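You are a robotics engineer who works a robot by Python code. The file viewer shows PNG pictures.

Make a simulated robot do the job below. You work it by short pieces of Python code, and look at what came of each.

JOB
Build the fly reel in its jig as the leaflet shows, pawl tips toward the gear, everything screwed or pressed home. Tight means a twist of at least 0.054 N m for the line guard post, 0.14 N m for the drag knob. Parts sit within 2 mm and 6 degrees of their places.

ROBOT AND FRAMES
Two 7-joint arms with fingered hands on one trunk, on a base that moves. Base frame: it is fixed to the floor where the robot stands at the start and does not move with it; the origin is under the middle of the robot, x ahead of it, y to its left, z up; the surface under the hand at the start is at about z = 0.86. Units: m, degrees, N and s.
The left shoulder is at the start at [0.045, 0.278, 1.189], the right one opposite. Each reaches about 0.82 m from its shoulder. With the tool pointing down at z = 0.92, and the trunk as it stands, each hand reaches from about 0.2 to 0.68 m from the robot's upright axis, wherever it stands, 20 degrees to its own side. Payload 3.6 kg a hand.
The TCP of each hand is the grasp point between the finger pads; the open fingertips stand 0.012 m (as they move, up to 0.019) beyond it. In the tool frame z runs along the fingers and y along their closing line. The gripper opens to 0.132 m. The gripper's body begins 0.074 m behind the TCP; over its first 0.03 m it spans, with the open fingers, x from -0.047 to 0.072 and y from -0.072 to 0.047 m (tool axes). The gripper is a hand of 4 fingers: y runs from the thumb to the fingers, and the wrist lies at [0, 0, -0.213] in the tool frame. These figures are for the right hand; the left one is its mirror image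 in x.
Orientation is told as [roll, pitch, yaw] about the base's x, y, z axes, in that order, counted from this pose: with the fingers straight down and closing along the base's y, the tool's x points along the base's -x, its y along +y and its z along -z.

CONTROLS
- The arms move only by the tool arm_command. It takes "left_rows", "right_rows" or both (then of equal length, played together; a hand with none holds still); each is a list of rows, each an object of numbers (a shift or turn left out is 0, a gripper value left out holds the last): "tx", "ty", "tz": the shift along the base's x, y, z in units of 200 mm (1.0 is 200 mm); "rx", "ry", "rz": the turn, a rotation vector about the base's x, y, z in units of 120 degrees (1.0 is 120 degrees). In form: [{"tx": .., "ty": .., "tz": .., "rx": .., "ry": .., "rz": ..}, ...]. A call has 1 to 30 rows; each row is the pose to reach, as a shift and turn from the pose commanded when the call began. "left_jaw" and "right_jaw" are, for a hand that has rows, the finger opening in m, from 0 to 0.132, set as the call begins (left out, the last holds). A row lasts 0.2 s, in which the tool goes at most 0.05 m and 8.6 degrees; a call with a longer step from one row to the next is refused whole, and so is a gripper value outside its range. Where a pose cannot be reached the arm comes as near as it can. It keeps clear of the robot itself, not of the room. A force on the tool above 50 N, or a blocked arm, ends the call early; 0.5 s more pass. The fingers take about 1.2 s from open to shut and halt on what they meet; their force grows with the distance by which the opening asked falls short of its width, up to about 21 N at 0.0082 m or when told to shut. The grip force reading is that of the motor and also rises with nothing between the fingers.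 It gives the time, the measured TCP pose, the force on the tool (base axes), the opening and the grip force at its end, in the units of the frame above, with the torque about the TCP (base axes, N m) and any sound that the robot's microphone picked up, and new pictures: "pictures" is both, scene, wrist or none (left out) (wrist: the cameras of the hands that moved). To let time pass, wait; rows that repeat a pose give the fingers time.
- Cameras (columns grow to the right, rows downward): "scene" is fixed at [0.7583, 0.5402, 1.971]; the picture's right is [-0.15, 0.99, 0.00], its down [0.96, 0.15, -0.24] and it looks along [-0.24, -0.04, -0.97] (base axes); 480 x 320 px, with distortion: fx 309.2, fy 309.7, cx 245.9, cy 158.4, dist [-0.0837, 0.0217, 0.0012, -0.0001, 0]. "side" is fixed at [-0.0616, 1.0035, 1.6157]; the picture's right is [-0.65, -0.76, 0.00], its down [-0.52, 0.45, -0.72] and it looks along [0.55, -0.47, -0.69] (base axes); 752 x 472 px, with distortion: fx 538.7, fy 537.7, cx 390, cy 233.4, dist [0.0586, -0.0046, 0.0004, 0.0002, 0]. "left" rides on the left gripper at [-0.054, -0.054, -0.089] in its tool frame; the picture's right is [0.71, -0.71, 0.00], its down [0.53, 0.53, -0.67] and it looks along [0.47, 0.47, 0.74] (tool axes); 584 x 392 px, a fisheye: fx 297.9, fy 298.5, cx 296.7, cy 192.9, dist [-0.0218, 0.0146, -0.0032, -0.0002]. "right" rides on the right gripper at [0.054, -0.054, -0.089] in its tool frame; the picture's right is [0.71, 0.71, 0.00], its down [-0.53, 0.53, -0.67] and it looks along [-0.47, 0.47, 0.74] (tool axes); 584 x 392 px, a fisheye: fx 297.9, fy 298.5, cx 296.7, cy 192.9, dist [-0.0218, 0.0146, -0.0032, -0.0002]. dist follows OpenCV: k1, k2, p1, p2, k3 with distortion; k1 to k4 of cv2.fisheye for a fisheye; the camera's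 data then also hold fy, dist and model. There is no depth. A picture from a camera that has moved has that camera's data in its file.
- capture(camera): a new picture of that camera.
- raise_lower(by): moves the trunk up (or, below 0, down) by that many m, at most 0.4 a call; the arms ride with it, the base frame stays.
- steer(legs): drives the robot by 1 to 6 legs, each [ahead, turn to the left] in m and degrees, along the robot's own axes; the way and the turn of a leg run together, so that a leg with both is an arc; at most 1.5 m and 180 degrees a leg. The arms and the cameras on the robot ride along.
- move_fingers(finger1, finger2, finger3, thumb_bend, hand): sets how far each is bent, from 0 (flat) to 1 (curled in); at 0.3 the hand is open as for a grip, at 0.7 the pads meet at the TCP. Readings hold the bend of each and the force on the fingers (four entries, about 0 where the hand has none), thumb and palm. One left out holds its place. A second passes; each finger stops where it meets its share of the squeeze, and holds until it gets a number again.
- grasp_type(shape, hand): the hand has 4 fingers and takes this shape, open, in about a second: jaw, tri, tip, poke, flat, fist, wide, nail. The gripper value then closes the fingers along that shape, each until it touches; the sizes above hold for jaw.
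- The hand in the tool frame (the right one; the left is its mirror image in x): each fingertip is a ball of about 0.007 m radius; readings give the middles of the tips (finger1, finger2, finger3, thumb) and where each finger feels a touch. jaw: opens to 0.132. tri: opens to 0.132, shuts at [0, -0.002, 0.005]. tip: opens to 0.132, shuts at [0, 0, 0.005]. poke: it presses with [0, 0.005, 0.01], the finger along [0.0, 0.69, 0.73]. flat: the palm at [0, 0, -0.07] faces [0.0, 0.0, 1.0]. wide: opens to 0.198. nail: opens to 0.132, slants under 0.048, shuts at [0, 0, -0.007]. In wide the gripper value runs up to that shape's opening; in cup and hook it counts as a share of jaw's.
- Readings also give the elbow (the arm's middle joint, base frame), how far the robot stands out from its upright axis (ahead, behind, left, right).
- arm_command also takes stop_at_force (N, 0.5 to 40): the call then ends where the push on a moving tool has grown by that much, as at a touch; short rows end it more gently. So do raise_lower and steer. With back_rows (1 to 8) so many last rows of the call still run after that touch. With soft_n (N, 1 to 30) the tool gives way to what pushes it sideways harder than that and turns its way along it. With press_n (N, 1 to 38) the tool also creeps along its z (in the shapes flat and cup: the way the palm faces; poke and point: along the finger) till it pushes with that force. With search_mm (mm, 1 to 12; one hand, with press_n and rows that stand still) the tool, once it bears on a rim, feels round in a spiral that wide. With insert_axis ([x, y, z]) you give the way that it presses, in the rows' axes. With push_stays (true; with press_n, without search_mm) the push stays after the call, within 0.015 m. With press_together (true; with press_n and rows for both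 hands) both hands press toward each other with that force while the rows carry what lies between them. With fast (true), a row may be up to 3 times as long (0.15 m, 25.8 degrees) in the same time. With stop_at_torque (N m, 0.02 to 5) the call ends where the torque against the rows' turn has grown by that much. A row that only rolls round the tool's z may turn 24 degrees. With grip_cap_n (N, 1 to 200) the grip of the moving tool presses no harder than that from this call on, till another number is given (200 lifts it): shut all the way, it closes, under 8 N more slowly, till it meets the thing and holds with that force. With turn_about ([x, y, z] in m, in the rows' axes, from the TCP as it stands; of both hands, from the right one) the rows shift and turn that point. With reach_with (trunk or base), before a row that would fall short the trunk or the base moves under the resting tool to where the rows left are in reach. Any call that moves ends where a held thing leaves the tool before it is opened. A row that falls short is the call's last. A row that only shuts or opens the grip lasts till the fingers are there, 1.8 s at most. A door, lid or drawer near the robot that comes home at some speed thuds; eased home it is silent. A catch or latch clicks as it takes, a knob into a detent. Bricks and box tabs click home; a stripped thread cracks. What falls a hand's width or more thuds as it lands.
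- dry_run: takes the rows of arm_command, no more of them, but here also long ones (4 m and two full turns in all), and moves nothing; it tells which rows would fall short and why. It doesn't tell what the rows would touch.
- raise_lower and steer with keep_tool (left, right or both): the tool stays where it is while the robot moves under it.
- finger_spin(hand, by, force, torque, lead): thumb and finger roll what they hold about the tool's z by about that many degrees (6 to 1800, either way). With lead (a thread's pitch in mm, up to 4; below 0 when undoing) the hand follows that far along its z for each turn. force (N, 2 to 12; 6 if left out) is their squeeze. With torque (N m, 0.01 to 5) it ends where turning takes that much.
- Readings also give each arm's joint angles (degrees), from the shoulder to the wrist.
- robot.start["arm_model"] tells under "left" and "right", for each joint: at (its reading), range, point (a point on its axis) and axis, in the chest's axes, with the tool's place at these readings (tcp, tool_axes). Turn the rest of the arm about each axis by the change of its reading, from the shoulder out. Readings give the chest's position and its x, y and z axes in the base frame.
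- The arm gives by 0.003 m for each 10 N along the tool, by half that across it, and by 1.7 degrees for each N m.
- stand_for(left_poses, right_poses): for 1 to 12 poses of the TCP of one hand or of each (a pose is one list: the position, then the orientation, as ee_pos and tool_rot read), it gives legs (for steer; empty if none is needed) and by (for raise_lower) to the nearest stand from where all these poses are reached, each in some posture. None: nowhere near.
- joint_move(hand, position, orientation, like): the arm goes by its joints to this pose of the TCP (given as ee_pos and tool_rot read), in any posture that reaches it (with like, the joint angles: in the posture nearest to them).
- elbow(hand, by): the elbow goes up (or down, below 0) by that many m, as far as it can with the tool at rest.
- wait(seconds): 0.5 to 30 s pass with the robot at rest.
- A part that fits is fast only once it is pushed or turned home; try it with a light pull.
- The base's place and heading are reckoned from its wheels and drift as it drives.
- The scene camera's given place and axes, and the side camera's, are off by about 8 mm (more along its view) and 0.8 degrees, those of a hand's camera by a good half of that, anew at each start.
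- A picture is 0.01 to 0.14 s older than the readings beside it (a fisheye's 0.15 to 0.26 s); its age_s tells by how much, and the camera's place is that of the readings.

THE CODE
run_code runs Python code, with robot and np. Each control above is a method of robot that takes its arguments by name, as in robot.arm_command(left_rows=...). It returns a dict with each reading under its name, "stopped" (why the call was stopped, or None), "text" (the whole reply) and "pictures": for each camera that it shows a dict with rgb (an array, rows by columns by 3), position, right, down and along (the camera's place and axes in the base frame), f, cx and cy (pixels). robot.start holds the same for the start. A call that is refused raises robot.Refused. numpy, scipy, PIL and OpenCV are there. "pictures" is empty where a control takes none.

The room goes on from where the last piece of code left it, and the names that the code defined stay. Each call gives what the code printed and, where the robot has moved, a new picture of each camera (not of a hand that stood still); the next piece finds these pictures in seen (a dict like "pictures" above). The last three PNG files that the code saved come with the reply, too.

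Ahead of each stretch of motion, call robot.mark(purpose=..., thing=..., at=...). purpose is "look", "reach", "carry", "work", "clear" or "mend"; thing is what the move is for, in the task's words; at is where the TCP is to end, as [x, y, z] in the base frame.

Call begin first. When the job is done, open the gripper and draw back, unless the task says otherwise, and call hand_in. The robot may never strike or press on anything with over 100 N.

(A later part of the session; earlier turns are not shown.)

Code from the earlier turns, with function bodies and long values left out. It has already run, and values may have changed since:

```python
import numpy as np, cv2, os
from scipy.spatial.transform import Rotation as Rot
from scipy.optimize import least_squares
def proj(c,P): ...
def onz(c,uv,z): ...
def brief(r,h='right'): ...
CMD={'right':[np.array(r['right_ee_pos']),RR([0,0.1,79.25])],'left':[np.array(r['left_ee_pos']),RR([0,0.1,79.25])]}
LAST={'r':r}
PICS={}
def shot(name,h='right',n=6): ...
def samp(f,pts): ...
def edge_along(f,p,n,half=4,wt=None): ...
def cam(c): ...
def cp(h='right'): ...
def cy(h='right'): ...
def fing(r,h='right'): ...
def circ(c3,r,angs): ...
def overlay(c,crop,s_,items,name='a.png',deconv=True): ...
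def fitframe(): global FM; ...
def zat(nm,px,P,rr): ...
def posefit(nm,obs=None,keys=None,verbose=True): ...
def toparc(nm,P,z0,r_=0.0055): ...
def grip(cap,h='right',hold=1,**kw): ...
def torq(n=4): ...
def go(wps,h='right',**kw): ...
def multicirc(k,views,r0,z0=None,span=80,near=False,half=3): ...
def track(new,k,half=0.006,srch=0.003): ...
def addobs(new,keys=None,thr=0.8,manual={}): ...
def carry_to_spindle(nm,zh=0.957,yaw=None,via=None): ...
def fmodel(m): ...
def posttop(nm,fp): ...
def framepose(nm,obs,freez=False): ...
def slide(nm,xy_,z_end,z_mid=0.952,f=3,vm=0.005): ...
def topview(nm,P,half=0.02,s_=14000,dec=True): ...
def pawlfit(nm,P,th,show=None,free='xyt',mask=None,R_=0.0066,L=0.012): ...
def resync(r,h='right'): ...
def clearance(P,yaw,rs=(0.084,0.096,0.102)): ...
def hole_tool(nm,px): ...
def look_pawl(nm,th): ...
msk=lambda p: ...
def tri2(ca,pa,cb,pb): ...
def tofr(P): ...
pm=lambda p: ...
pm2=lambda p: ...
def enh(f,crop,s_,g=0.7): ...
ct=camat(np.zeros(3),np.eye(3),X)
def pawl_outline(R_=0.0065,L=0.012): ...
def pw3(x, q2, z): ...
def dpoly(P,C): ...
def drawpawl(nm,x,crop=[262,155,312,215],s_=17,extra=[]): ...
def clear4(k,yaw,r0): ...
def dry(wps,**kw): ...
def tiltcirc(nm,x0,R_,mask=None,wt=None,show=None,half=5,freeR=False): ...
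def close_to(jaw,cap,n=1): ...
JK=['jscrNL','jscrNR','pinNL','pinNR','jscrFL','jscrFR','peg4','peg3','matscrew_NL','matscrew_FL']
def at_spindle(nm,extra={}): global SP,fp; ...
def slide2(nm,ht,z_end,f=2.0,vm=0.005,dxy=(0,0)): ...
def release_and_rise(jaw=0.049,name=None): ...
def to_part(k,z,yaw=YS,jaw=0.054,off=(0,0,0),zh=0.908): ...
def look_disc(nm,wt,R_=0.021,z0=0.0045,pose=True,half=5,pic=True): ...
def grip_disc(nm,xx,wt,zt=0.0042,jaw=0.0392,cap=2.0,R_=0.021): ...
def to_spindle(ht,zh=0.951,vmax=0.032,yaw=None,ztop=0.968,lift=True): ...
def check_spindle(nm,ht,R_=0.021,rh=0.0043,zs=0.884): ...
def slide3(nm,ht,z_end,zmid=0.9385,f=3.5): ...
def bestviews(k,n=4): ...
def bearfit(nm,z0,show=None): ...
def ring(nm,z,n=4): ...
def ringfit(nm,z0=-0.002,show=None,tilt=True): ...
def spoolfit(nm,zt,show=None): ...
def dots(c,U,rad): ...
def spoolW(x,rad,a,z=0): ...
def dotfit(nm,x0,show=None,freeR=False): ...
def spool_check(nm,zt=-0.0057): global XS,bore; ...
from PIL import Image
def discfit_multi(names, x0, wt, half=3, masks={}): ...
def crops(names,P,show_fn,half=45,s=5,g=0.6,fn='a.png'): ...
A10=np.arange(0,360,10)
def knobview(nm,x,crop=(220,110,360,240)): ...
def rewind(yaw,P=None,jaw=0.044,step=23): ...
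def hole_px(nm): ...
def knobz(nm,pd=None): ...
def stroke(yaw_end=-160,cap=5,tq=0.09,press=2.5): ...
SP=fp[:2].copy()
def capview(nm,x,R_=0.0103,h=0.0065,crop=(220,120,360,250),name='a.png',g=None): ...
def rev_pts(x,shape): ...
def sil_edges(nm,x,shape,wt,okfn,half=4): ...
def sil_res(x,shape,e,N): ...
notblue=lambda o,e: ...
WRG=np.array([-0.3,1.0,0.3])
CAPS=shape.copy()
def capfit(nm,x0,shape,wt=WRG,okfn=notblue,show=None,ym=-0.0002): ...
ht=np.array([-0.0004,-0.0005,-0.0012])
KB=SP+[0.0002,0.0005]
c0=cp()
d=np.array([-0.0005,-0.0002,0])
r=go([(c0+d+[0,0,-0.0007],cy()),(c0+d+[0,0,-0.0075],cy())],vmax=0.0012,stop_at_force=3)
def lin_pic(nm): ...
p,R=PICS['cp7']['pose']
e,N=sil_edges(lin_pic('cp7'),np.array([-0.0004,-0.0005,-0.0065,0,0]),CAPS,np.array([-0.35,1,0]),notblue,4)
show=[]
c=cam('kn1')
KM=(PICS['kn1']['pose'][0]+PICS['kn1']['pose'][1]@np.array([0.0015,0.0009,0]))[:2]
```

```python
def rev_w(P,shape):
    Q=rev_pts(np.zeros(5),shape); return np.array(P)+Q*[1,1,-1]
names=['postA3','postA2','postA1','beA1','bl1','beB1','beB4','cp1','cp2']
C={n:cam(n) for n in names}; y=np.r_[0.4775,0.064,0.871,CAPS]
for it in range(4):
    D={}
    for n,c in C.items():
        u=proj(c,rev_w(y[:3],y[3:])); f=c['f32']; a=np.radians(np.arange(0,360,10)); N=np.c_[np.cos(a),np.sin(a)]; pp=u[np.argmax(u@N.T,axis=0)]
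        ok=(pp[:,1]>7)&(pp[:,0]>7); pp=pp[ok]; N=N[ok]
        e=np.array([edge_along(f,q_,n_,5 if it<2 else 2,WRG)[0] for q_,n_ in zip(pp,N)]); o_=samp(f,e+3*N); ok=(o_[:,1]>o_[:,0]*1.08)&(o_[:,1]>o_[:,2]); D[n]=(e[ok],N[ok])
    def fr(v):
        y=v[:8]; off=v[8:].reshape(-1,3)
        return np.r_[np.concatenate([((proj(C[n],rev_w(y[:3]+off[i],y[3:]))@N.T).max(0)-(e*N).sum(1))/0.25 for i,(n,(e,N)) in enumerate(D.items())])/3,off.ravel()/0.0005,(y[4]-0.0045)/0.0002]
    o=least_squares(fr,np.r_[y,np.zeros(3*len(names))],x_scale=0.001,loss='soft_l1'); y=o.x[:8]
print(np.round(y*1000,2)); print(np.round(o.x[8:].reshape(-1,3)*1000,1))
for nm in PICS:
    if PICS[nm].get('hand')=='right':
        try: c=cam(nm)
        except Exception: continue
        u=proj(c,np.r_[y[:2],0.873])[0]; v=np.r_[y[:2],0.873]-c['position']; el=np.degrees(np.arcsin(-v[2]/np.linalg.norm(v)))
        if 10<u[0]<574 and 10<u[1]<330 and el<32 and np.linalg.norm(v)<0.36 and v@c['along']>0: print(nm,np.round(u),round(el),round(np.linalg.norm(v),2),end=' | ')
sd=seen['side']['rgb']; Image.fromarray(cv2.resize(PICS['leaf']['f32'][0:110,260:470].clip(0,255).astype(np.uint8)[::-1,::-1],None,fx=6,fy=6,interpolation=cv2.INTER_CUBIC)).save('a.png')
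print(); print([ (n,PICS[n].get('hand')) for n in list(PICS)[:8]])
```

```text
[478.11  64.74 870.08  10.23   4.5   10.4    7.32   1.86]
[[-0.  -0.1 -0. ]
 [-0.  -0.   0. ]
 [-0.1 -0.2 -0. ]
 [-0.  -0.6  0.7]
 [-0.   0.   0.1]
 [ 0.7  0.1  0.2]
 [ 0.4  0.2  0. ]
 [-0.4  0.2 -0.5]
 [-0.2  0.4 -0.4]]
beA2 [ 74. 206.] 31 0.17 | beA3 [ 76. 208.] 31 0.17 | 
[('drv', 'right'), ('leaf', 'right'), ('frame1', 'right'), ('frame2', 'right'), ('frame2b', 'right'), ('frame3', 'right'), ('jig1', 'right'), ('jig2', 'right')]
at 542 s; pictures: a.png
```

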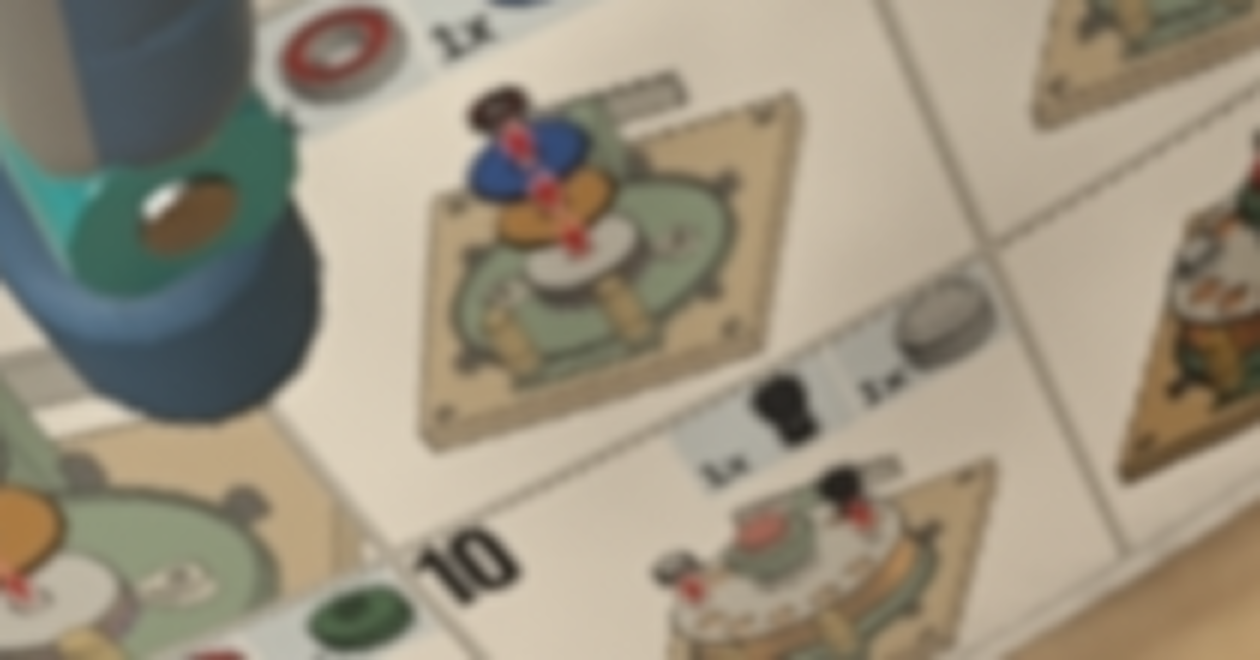

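```python
p0=cp(); robot.mark(purpose='clear',thing='red cap',at=[float(p0[0]),float(p0[1]),0.964])
r=go([(p0+[0,0,0.0012],cy())],jaw=0.033,nmin=1,hold=1,vmax=0.003); fing(r)
q=shot('cp8',n=4)
r=go([(p0+[0,0,0.012],cy()-10),(p0+[0,-0.0005,0.023],-80)],vmax=0.006,hold=2); fing(r)
q=shot('cp9',n=6); posefit('cp8',keys=JK); posefit('cp9',keys=JK+['pinFL','pinFR','blackw'])
def capW(P): 
    return [(circ(np.array(P),0.0102,A10),(0,255,255)),(circ(np.array(P)+[0,0,0.0073],0.0103,A10),(255,255,0)),(circ(np.r_[KB,0.9415],0.0163,A10),(255,0,255))]
crops(['cp8','cp9'],np.r_[KB,0.945],lambda:capW(np.r_[KB,0.947]),half=55,s=7,g=0.7)
```

```text
543.3 | None | [0.465, 0.5221, 0.9411] | [-0.3, 0.1, -33.7] | [0.9, 0.6, -0.4] | [0.01, 0.01, -0.01] | 0.0326 | 0.0
   meas-cmd mm [-0.1 -0.2 -1.3] elbow [0.5053, 0.2342, 1.1496] q [44.6, 41.8, -66.8, 123.8, 56.9, -94.4, 46.3]
    ["right joints allow a turn about the tool's z of: [140.0, -270.0]"]
   tips [[95.2, 0.6, -8.8], [0.0, 22.8, -7.5], [-92.2, -0.4, -5.5], [0.6, -22.5, -7.6]] F [0.0, 0.0, 0.0, 0.0, 0.0, 0.0] bend [0.06, 0.65, 0.09, 0.53]
545.4 | None | [0.4662, 0.5224, 0.9619] | [-0.2, 0.0, -80.0] | [-0.2, 0.9, 0.2] | [-0.02, -0.03, 0.01] | 0.0329 | 0.0
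   meas-cmd mm [ 1.1  0.6 -2.3] elbow [0.4964, 0.2374, 1.1375] q [41.5, 40.0, -59.4, 125.9, 57.3, -101.2, 90.9]
    ["right joints allow a turn about the tool's z of: [90.0, -280.0]"]
   tips [[95.2, 0.6, -8.8], [0.0, 22.8, -7.5], [-91.9, 0.7, -6.1], [0.6, -22.5, -7.6]] F [0.0, 0.1, 0.0, 0.1, 0.0, 0.0] bend [0.06, 0.65, 0.09, 0.53]
cp8 pose [0.4644 0.5217 0.941 ] [ -0.23   0.08 -33.67] dp [ 0.  -0.2 -0.6] n 8 err {'jscrNL': 0.1, 'jscrNR': 0.4, 'pinNL': 0.2, 'pinNR': 0.2, 'jscrFL': 0.3, 'jscrFR': 0.1, 'peg4': 0.4, 'peg3': 0.4}
cp9 pose [0.4658 0.5221 0.9631] [ -0.15   0.04 -79.91] dp [ 0.2 -0.1  0.1] n 6 err {'jscrNR': 0.2, 'jscrFL': 0.1, 'jscrFR': 0.2, 'peg4': 0.6, 'peg3': 0.7, 'matscrew_FL': 0.1}
at 545 s; pictures: scene, right, side, a.png
```

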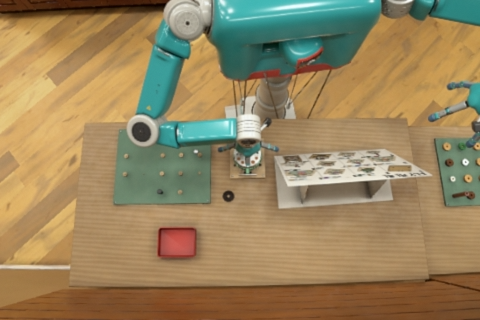

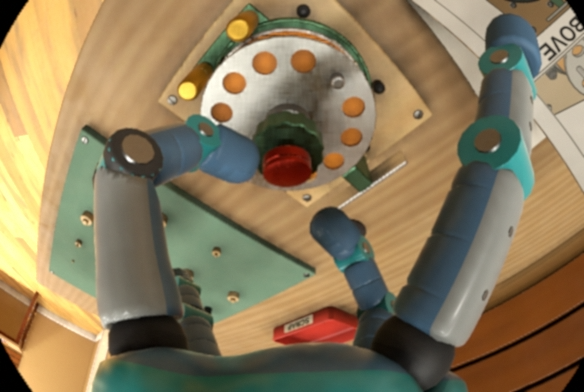

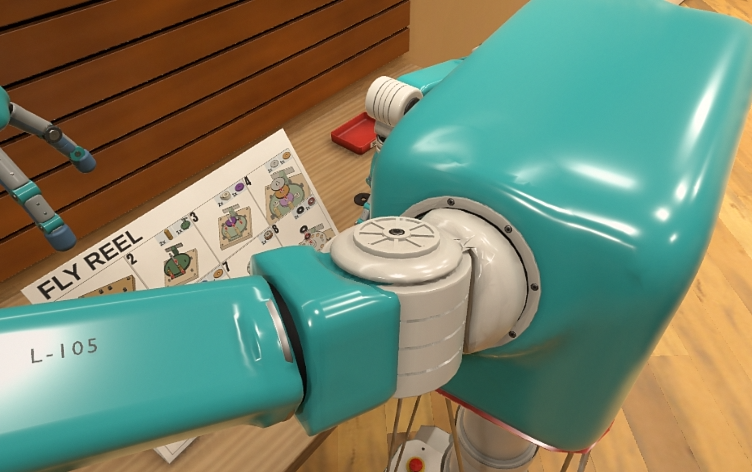

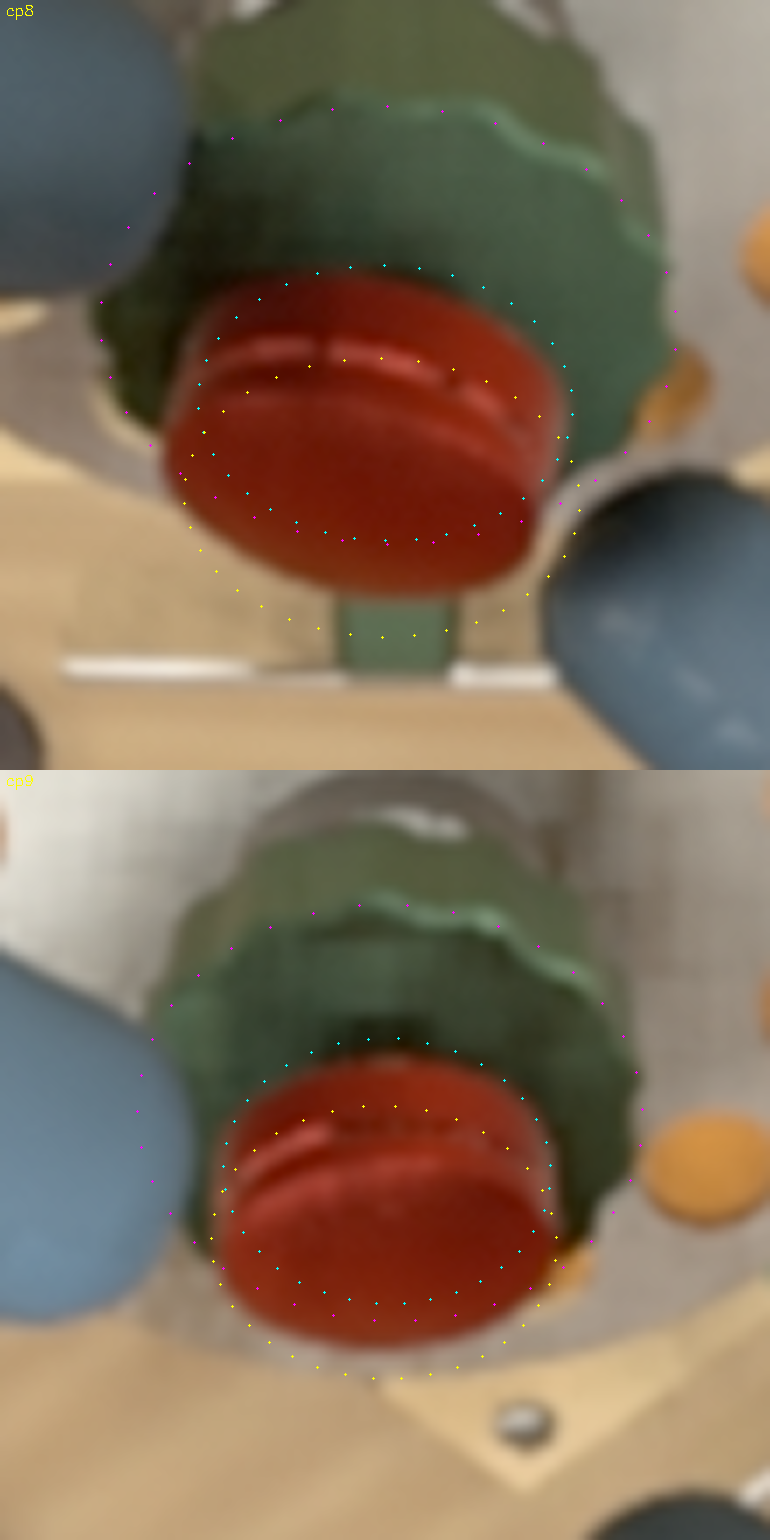

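```python
def cap_world(y,shape=None):
    shape=CAPS if shape is None else shape
    Q=rev_pts(np.zeros(5),shape)*[1,1,-1]; return y[:3]+Q@Rot.from_rotvec([y[3],y[4],0]).as_matrix().T
def capfitW(names,y0,shape=None,showfn='a.png'):
    C={n:cam(n) for n in names}; y=np.array(y0,float)
    for it in range(5):
        D={}
        for n,c in C.items():
            u=proj(c,cap_world(y,shape)); f=c['f32']; fl=(255*(f.clip(0,255)/255)**1.5).astype(np.float32); a=np.radians(np.arange(0,360,6)); N=np.c_[np.cos(a),np.sin(a)]; pp=u[np.argmax(u@N.T,axis=0)]
            e=np.array([edge_along(fl,q_,n_,5 if it<2 else 2,np.array([-0.45,1,0]))[0] for q_,n_ in zip(pp,N)]); o_=samp(f,e+3*N); ok=(o_[:,2]<o_[:,1]*1.05); D[n]=(e[ok],N[ok])
        o=least_squares(lambda y:np.concatenate([((proj(C[n],cap_world(y,shape))@N.T).max(0)-(e*N).sum(1))/0.25 for n,(e,N) in D.items()]),y,x_scale=[0.001]*3+[0.05]*2,loss='soft_l1'); y=o.x
    ax=Rot.from_rotvec([y[3],y[4],0]).as_matrix()[:,2]
    print('cap bottom',np.round(y[:3],4),'tilt',round(np.degrees(np.hypot(y[3],y[4])),1),'leans to',round(np.degrees(np.arctan2(ax[1],ax[0]))),'res',round(float(np.median(abs(o.fun)))*0.25,2)); return y
a=np.radians(-35); yc=capfitW(['cp8','cp9'],np.r_[KB,0.946,-0.3*np.sin(a),0.3*np.cos(a)])
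# the knob: 14 or 16 flutes; fit axis and face height from silhouettes in several views
def knob_pts(k):
    a=np.radians(np.arange(0,360,2.)); r_=k[3]-k[4]*(0.5-0.5*np.cos(NF*(a-k[5])))
    return np.c_[k[0]+r_*np.cos(a),k[1]+r_*np.sin(a),k[2]+0*a]
NF=14
Rm=Rot.from_rotvec([yc[3],yc[4],0]).as_matrix()
crops(['cp8','cp9','cp5','kn12'],np.r_[KB,0.943],lambda:[(yc[:3]+circ(np.zeros(3),0.0102,A10)@Rm.T,(0,255,255)),(yc[:3]+circ(np.array([0,0,0.0073]),0.0103,A10)@Rm.T,(255,255,0)),(circ(np.r_[KB,0.9415],0.0163,A10),(255,0,255)),(circ(np.r_[KB,0.9455],0.0054,A10),(255,255,255))],half=52,s=6,g=0.7)
```

```text
cap bottom [0.4649 0.5214 0.9451] tilt 16.2 leans to -27 res 0.31
at 545 s; pictures: a.png
```

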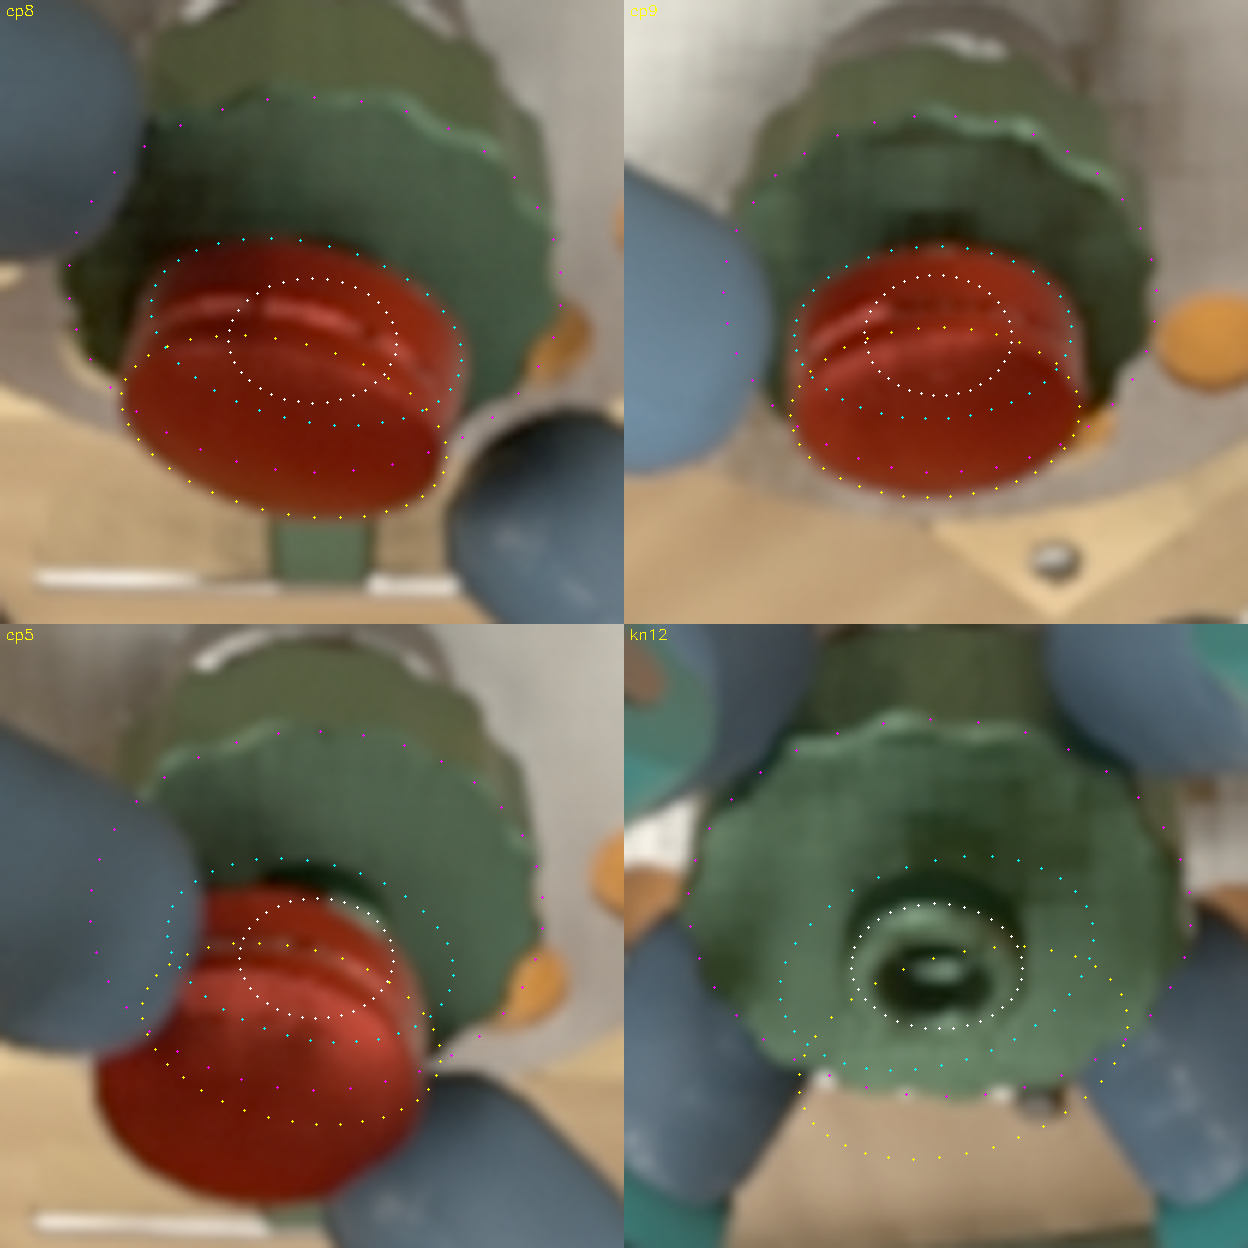

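```python
LD=np.array([np.cos(np.radians(-29)),np.sin(np.radians(-29)),0]); KB=np.array([0.4647,0.5217])
top=yc[:3]+LD*0.003; print(top)
p,R=PICS['cp9']['pose']; off=cp()-p; print(off)
robot.mark(purpose='mend',thing='red cap',at=[float(top[0]),float(top[1]),0.954])
tg=np.r_[top[:2],0.9605]+off*[0.7,0.7,0.5]
r=go([(tg+[0,0,0.003],-45),(tg,-29)],jaw=0.0,grip_cap_n=200,vmax=0.004,hold=2); fing(r)
p,R=at_spindle('cp10'); print('tcp - top',np.round((p-top)*1000,2),'actual-cmd',np.round((p-cp())*1000,2))
crops(['cp10','cp10'],np.r_[KB,0.95],lambda:[(yc[:3]+circ(np.array([0,0,0.0073]),0.0103,A10)@Rm.T,(255,255,0))],half=60,s=6,g=0.7)
```

```text
[0.4675 0.52   0.9451]
[-0.0007 -0.0003  0.0011]
547.9 | None | [0.4674, 0.5199, 0.9595] | [-0.4, 0.2, -28.9] | [-0.3, 0.3, 0.1] | [0.0, 0.02, -0.01] | 0.0002 | 20.7
   meas-cmd mm [ 0.4  0.2 -1.5] elbow [0.5154, 0.2357, 1.1687] q [48.5, 43.7, -67.7, 125.7, 60.8, -93.8, 43.6]
    ["right joints allow a turn about the tool's z of: [140.0, -230.0]"]
   tips [[84.6, -0.5, 0.6], [0.1, 4.3, -8.1], [-83.8, 0.1, 0.1], [0.8, -3.8, -8.3]] F [0.1, 0.0, 0.0, 0.1, 0.1, 0.0] bend [0.17, 0.76, 0.19, 0.89]
cp10 pose [0.4668 0.5197 0.9594] [ -0.28   0.15 -28.82] dp [-0.1 -0.1 -0.6] n 6 err {'jscrNL': 0.1, 'pinNL': 0.3, 'pinNR': 0.2, 'jscrFL': 0.3, 'peg4': 0.8, 'peg3': 0.6}
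frame [0.4645 0.5215] 10.18 postz 0.9117 [ 0.3  0.  -0.3 -0.1]
tcp - top [-0.74 -0.22 14.31] actual-cmd [-0.23  0.   -1.61]
at 548 s; pictures: scene, right, side, a.png
```

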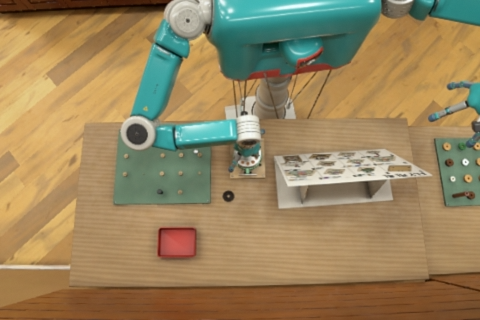

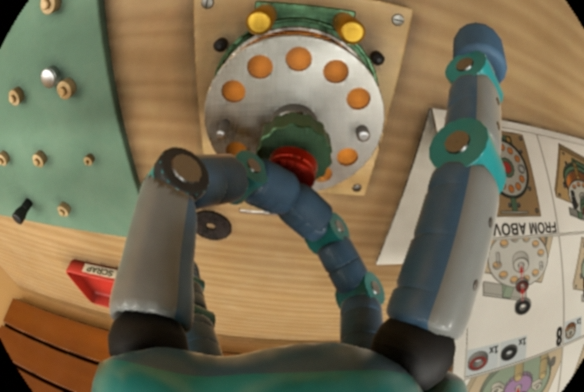

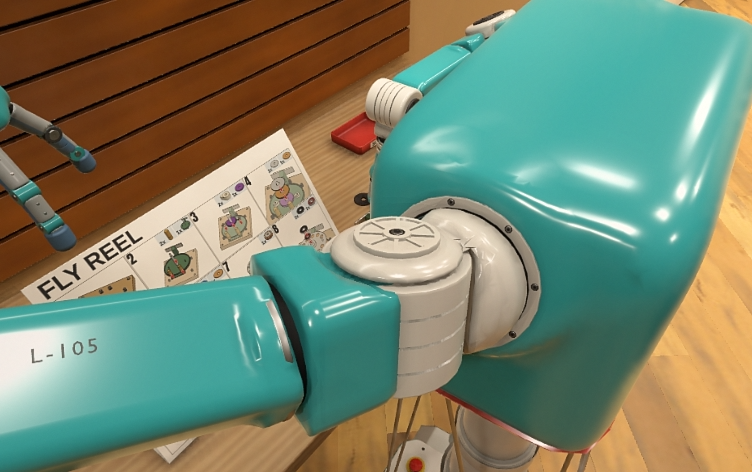

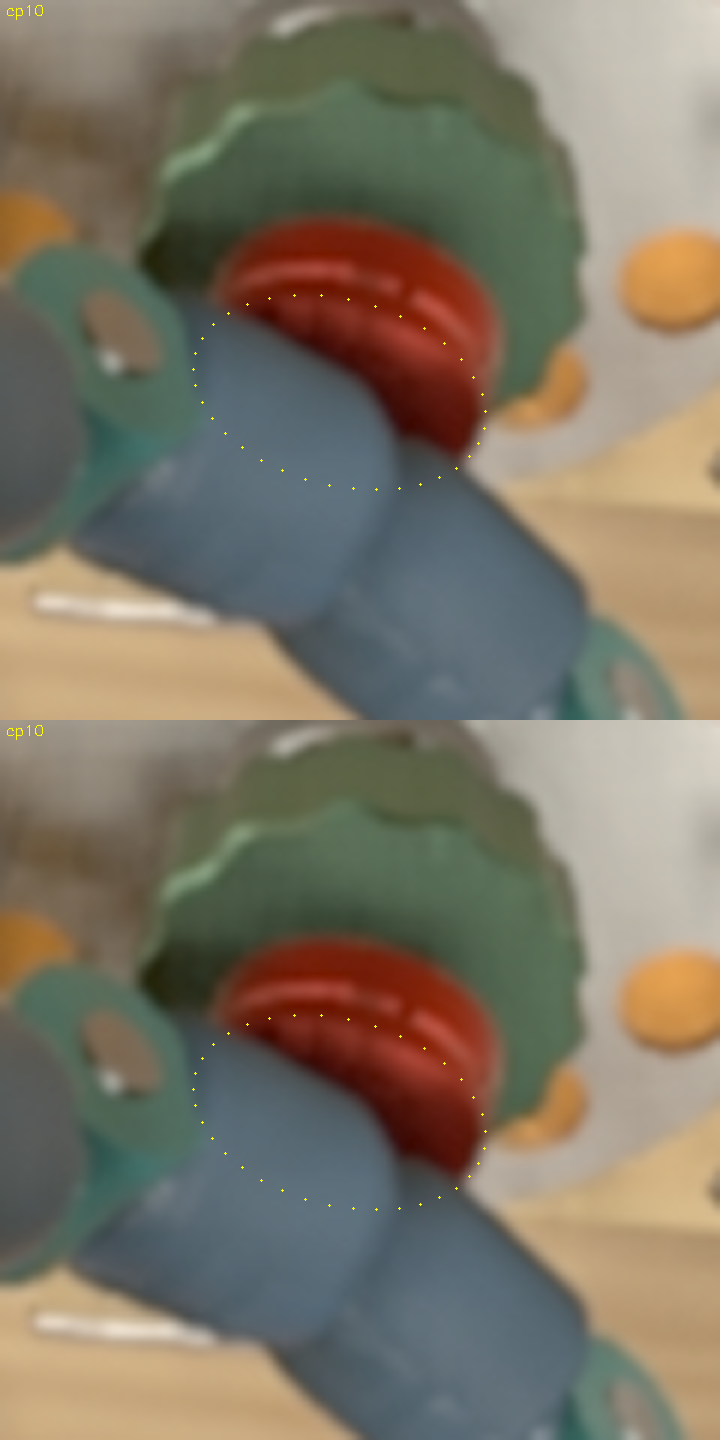

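```python
c0=cp()
r=go([(c0+LD*0.0005+[0,0,-0.002],cy()),(c0+LD*0.0005+[0,0,-0.0095],cy())],vmax=0.001,stop_at_force=1.6); fing(r); print(r.get('right_touch'))
p,R=at_spindle('cp11'); print('tcp - axis',np.round((p-np.r_[KB,0.9415])*1000,2))
def capshow(nm):
    crops([nm,'cp10'],np.r_[KB,0.946],lambda:[(yc[:3]+circ(np.zeros(3),0.0102,np.arange(100,290,10))@Rm.T,(255,255,0)),(circ(np.r_[KB,0.9415],0.0102,np.arange(100,290,10)),(0,255,255)),(circ(np.r_[KB,0.9415],0.0163,A10),(255,0,255))],half=48,s=7,g=0.7)
capshow('cp11')
```

```text
550.3 | stopped in row 10 (right hand): the force on the tool changed by as much as was asked; the commanded pose now lies on the row's line, as far along as the tool got | [0.4667, 0.5191, 0.9541] | [-0.4, 0.2, -28.9] | [0.5, -0.4, 3.1] | [0.0, -0.02, -0.04] | 0.0002 | 20.2
   meas-cmd mm [-0.8 -0.4  2.6] elbow [0.516, 0.236, 1.1677] q [48.0, 43.5, -68.2, 125.0, 60.0, -93.2, 43.2]
    ["right joints allow a turn about the tool's z of: [140.0, -230.0]", "stopped in row 10 (right hand): the force on the tool changed by as much as was asked; the commanded pose now lies on the row's line, as far along as the tool got"]
   tips [[75.1, 0.2, 4.4], [0.1, 4.3, -8.1], [-75.1, -0.5, 4.0], [-0.1, -3.2, -8.3]] F [0.0, 0.1, 0.0, 0.0, 0.1, 0.0] bend [0.28, 0.76, 0.28, 0.88]
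None
cp11 pose [0.4671 0.5198 0.9537] [ -0.22   0.16 -28.88] dp [ 0.5  0.3 -0.4] n 6 err {'jscrNL': 0.3, 'pinNL': 0.2, 'pinNR': 0.2, 'jscrFL': 0.3, 'peg4': 0.8, 'peg3': 0.4}
frame [0.4644 0.5213] 10.16 postz 0.9117 [ 0.2  0.  -0.2 -0. ]
tcp - axis [ 2.43 -1.9  12.17]
at 550 s; pictures: scene, right, side, a.png
```

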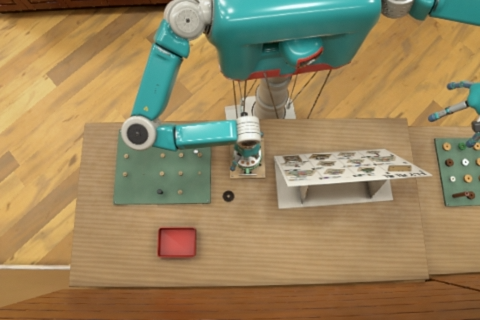

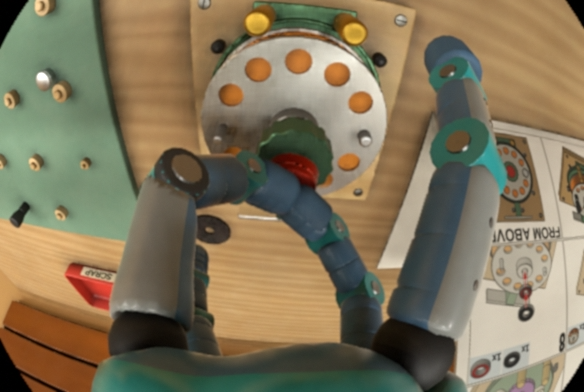

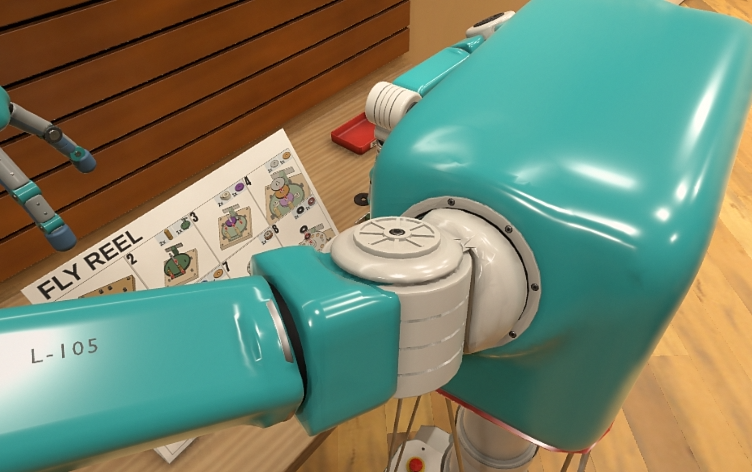

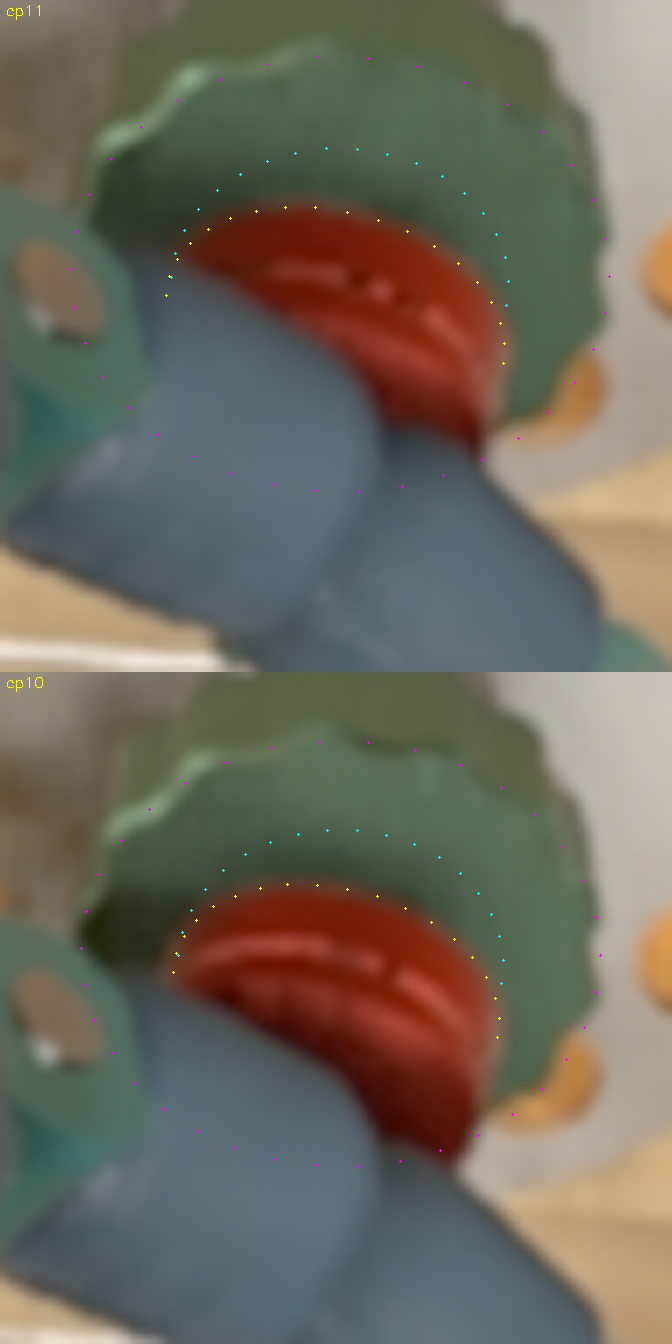

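```python
dd=np.array([-0.0025,0.0016,0]); n=4
rows=[dict(tx=float(dd[0]*(i+1)/n/0.2),ty=float(dd[1]*(i+1)/n/0.2)) for i in range(n)]; rows+=[rows[-1]]*2
r=robot.arm_command(right_rows=rows,press_n=4); LAST['r']=r; CMD['right'][0]=cp()+dd; CMD['right'][0][2]=r['right_ee_pos'][2]; brief(r); fing(r); print([l for l in r['text'].split('\n') if 'sound' in l or 'heard' in l or 'click' in l])
p,R=at_spindle('cp12'); print('tcp - axis',np.round((p-np.r_[KB,0.9415])*1000,2)); capshow('cp12')
```

```text
551.9 | None | [0.4646, 0.5212, 0.9529] | [-0.4, 0.2, -28.9] | [0.1, 0.0, -0.1] | [-0.02, 0.0, 0.01] | 0.0002 | 9.8
   tips [[75.1, 0.2, 4.4], [0.1, 4.3, -8.1], [-75.1, -0.5, 4.0], [0.7, -3.6, -8.1]] F [0.0, 0.0, 0.0, 0.0, 0.0, 0.0] bend [0.28, 0.76, 0.28, 0.88]
[]
cp12 pose [0.4642 0.521  0.9526] [ -0.28   0.16 -28.88] dp [-0.2  0.  -0.8] n 6 err {'jscrNL': 0.1, 'pinNL': 0.2, 'pinNR': 0.3, 'jscrFL': 0.3, 'peg4': 0.9, 'peg3': 0.5}
frame [0.4641 0.5216] 10.15 postz 0.9117 [ 0.2  0.  -0.2 -0. ]
tcp - axis [-0.48 -0.69 11.08]
at 552 s; pictures: scene, side, a.png
```

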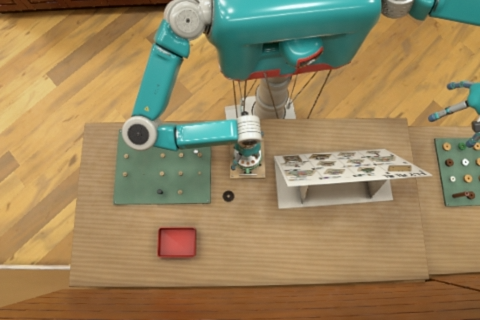

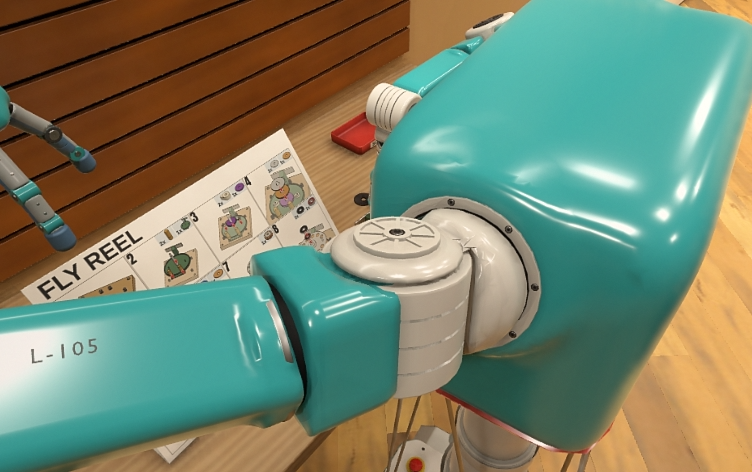

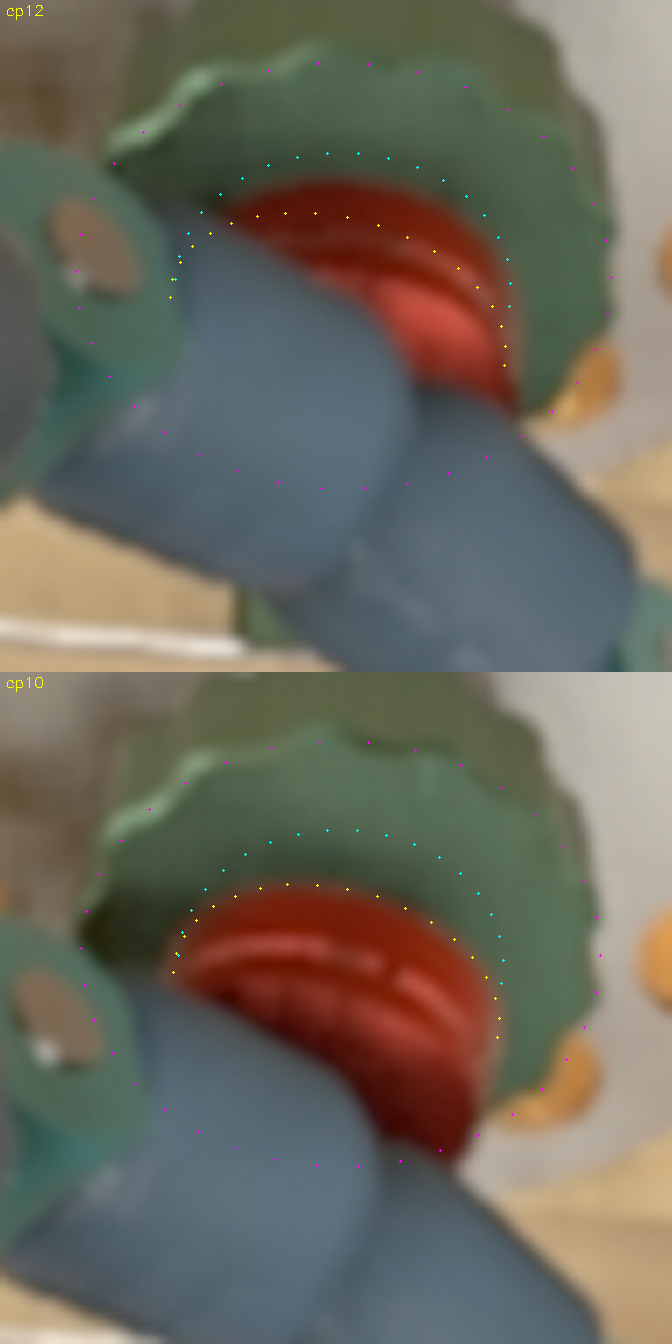

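```python
robot.mark(purpose='work',thing='red cap',at=[0.4644,0.5215,0.950])
dd=np.array([0.0001,0.0005,0]); row=dict(tx=float(dd[0]/0.2),ty=float(dd[1]/0.2))
r=robot.arm_command(right_rows=[row]*8,press_n=15); LAST['r']=r; CMD['right'][0]=cp()+dd; CMD['right'][0][2]=r['right_ee_pos'][2]; brief(r); fing(r); print('\n'.join(l for l in r['text'].split('\n') if not l.startswith('left')))
p,R=at_spindle('cp13'); print('tcp - axis',np.round((p-np.r_[KB,0.9415])*1000,2)); capshow('cp13')
```

```text
553.6 | None | [0.4648, 0.5238, 0.9496] | [-0.1, 0.0, -28.9] | [0.1, -2.5, 15.1] | [0.01, 0.03, -0.03] | 0.0002 | 21.2
   tips [[75.1, 0.2, 4.4], [0.1, 4.3, -8.1], [-75.8, 0.6, 3.8], [0.7, -3.6, -8.1]] F [0.0, 0.0, 0.1, 0.0, 0.0, 0.1] bend [0.28, 0.77, 0.27, 0.89]
time: 553.6
right_ee_pos: [0.4648, 0.5238, 0.9496]
right_tool_rot: [-0.1, 0.0, -28.9]
right_contact_force: [0.1, -2.5, 15.1]
right_mean force: [-0.79, -2.9, 14.81]
right_ft_torque: [0.01, 0.03, -0.03]
right_finger_gap: 0.0002
right_finger_force: 21.2
right_shape: nail
right_bend: [0.28, 0.77, 0.27, 0.89]
right_finger forces: [0.0, 0.0, 0.1, 0.0, 0.0, 0.1]
right_fingertips: [[0.0751, 0.0002, 0.0044], [0.0001, 0.0043, -0.0081], [-0.0758, 0.0006, 0.0038], [0.0007, -0.0036, -0.0081]]
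right_joint angles: [47.6, 43.0, -68.7, 124.8, 59.0, -93.0, 43.4]
right_elbow: [0.5144, 0.2367, 1.1619]
right joints allow a turn about the tool's z of: [150.0, -260.0]
trunk travel left (down, up): [-0.582, 0.093]
robot x, y, heading: [0.1293, 0.5742, 18.3]
stands out: [0.462, 0.257, 0.604, 0.506]
chest position: [0.1291, 0.5751, 1.3049]
chest axes: [[0.9488, 0.3159, -0.0021], [-0.3159, 0.9488, 0.0], [0.0019, 0.0007, 1.0]]
heard: snap
cp13 pose [0.4644 0.5213 0.9493] [ -0.06   0.02 -28.86] dp [ 0.2 -1.2 -0.5] n 6 err {'jscrNL': 0.1, 'pinNL': 0.3, 'pinNR': 0.2, 'jscrFL': 0.3, 'peg4': 0.7, 'peg3': 0.6}
frame [0.4641 0.5217] 10.15 postz 0.9117 [ 0.2  0.  -0.2 -0. ]
tcp - axis [-0.3  -0.37  7.79]
at 554 s; pictures: scene, right, side, a.png
```

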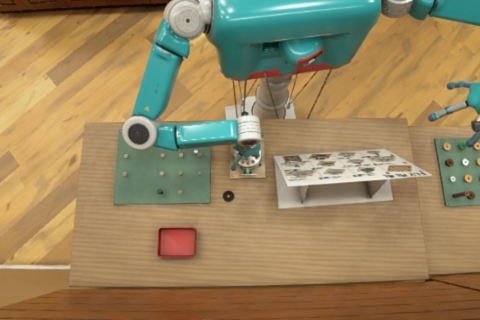

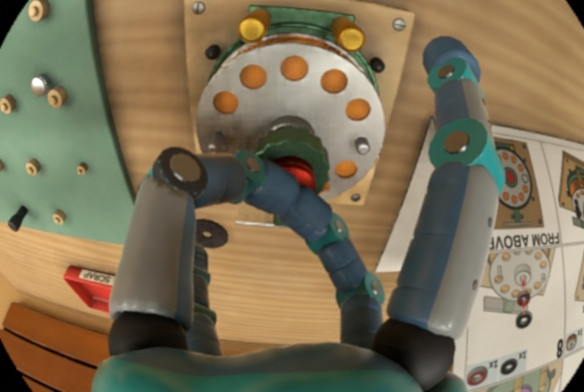

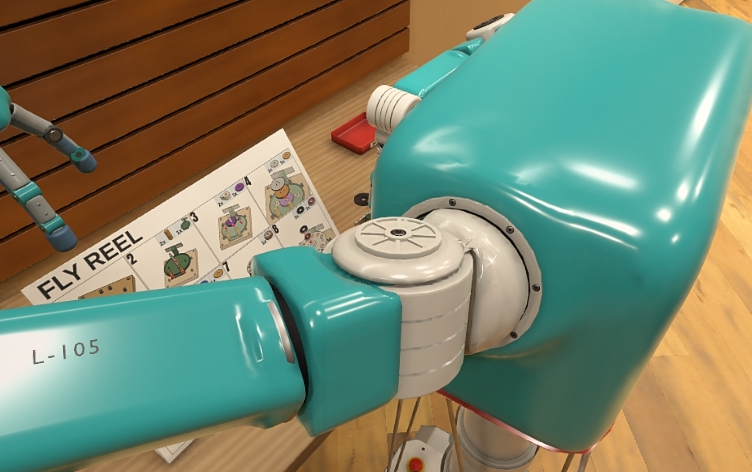

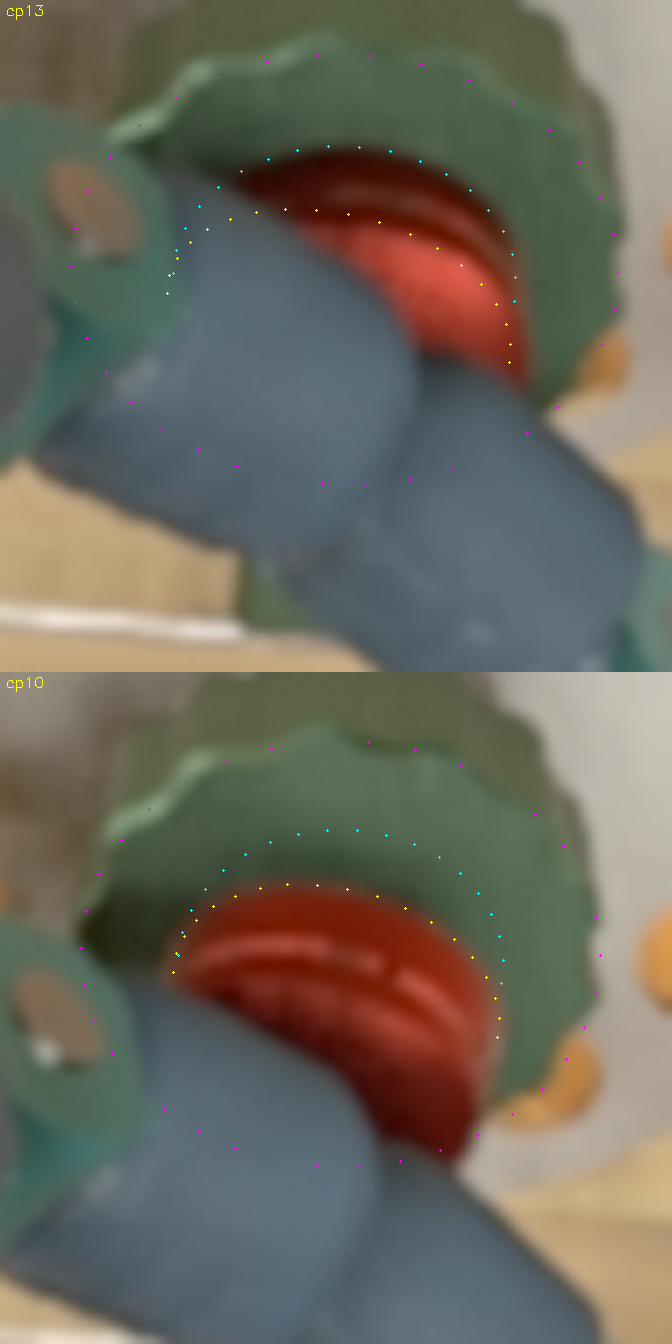

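```python
names=['pwA3','pwA2','pwA7','pwA6','pwA1','stA1','gear1']
C={n:cam(n) for n in names}; y=np.r_[0.4800,0.3332,0.870,0.0075,0.0062,0.0075,0.008,0.002]
for it in range(4):
    D={}
    for n,c in C.items():
        u=proj(c,rev_w(y[:3],y[3:])); f=c['f32']; a=np.radians(np.arange(0,360,10)); N=np.c_[np.cos(a),np.sin(a)]; pp=u[np.argmax(u@N.T,axis=0)]
        E=[edge_along(f,q_,n_,4 if it<2 else 2,None) for q_,n_ in zip(pp,N)]; e=np.array([k[0] for k in E]); o_=samp(f,e+3*N); ok=(o_[:,1]>o_[:,0]*1.08)&(o_[:,1]>o_[:,2]); D[n]=(e[ok],N[ok])
    def fr(v):
        y=v[:8]; off=v[8:].reshape(-1,3)
        return np.r_[np.concatenate([((proj(C[n],rev_w(y[:3]+off[i],y[3:]))@N.T).max(0)-(e*N).sum(1))/0.25 for i,(n,(e,N)) in enumerate(D.items())])/3,off.ravel()/0.0005,(y[4]-0.0062)/0.0002,(y[2]-0.870)/0.0002,(y[7]-0.002)/0.0005]
    o=least_squares(fr,np.r_[y,np.zeros(3*len(names))],x_scale=0.001,loss='soft_l1'); y=o.x[:8]
print(np.round(y*1000,2)); WS_=y[3:].copy(); WP=y[:3].copy()
PG=np.ravel(onz(cam('cp13'),[61.5,93.5],0.878)); print('peg',PG)
PG=tri2(cam('stA1'),[265-35+1205/6-140,256-35+318/6],cam('pwA7'),[396-35+465/6-70,189-35+360/6]); print(PG)
PG=np.array([0.5015,0.3395])
crops(['pwA3','pwA7','stA1','pwA2'],np.r_[WP[:2]+[0.008,0.002],0.875],lambda:[(circ(WP,WS_[0],A10),(255,0,0)),(circ(WP+[0,0,WS_[3]],WS_[2],A10),(0,255,255)),(circ(np.r_[PG,0.878],0.008,A10),(255,255,0))],half=60,s=5,g=0.7)
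xs=dotfit('cp13',np.r_[0.4646,0.5215,0.9106,0,0,np.radians(-79.5)]); xs9=dotfit('cp9',np.r_[0.4646,0.5215,0.9106,0,0,np.radians(-79.5)])
def pinpos(xs,sg): return np.r_[xs[:2]+sg*0.0365*np.array([np.cos(xs[5]),np.sin(xs[5])]),0.9106]
PS=pinpos(xs,-1); PT=pinpos(xs,1); print(PS,PT)
crops(['cp13','cp9','kn12','kn9','sp10','kn7'],PS+[0,0,0.003],lambda:[(circ(PS,0.00325,np.arange(0,360,20)),(255,0,0)),(circ(PS+[0,0,0.006],0.00325,np.arange(0,360,20)),(0,255,255))],half=20,s=10,g=0.9,fn='b.png')
```

```text
[479.87 332.47 869.91   4.98   6.2    7.06   9.85   2.27]
peg [0.4832 0.3585 0.878 ]
[0.4878 0.3483 0.8813]
 spool [0.4653 0.5216 0.91  ] tilt [-0.11 -0.11] pin dir -77.8 n 6 res 0.04
 spool [0.4656 0.5204 0.9097] tilt [-0.02  0.39] pin dir -78.1 n 7 res 0.05
[0.4575 0.5573 0.9106] [0.473  0.4859 0.9106]
at 554 s; pictures: a.png, b.png
```

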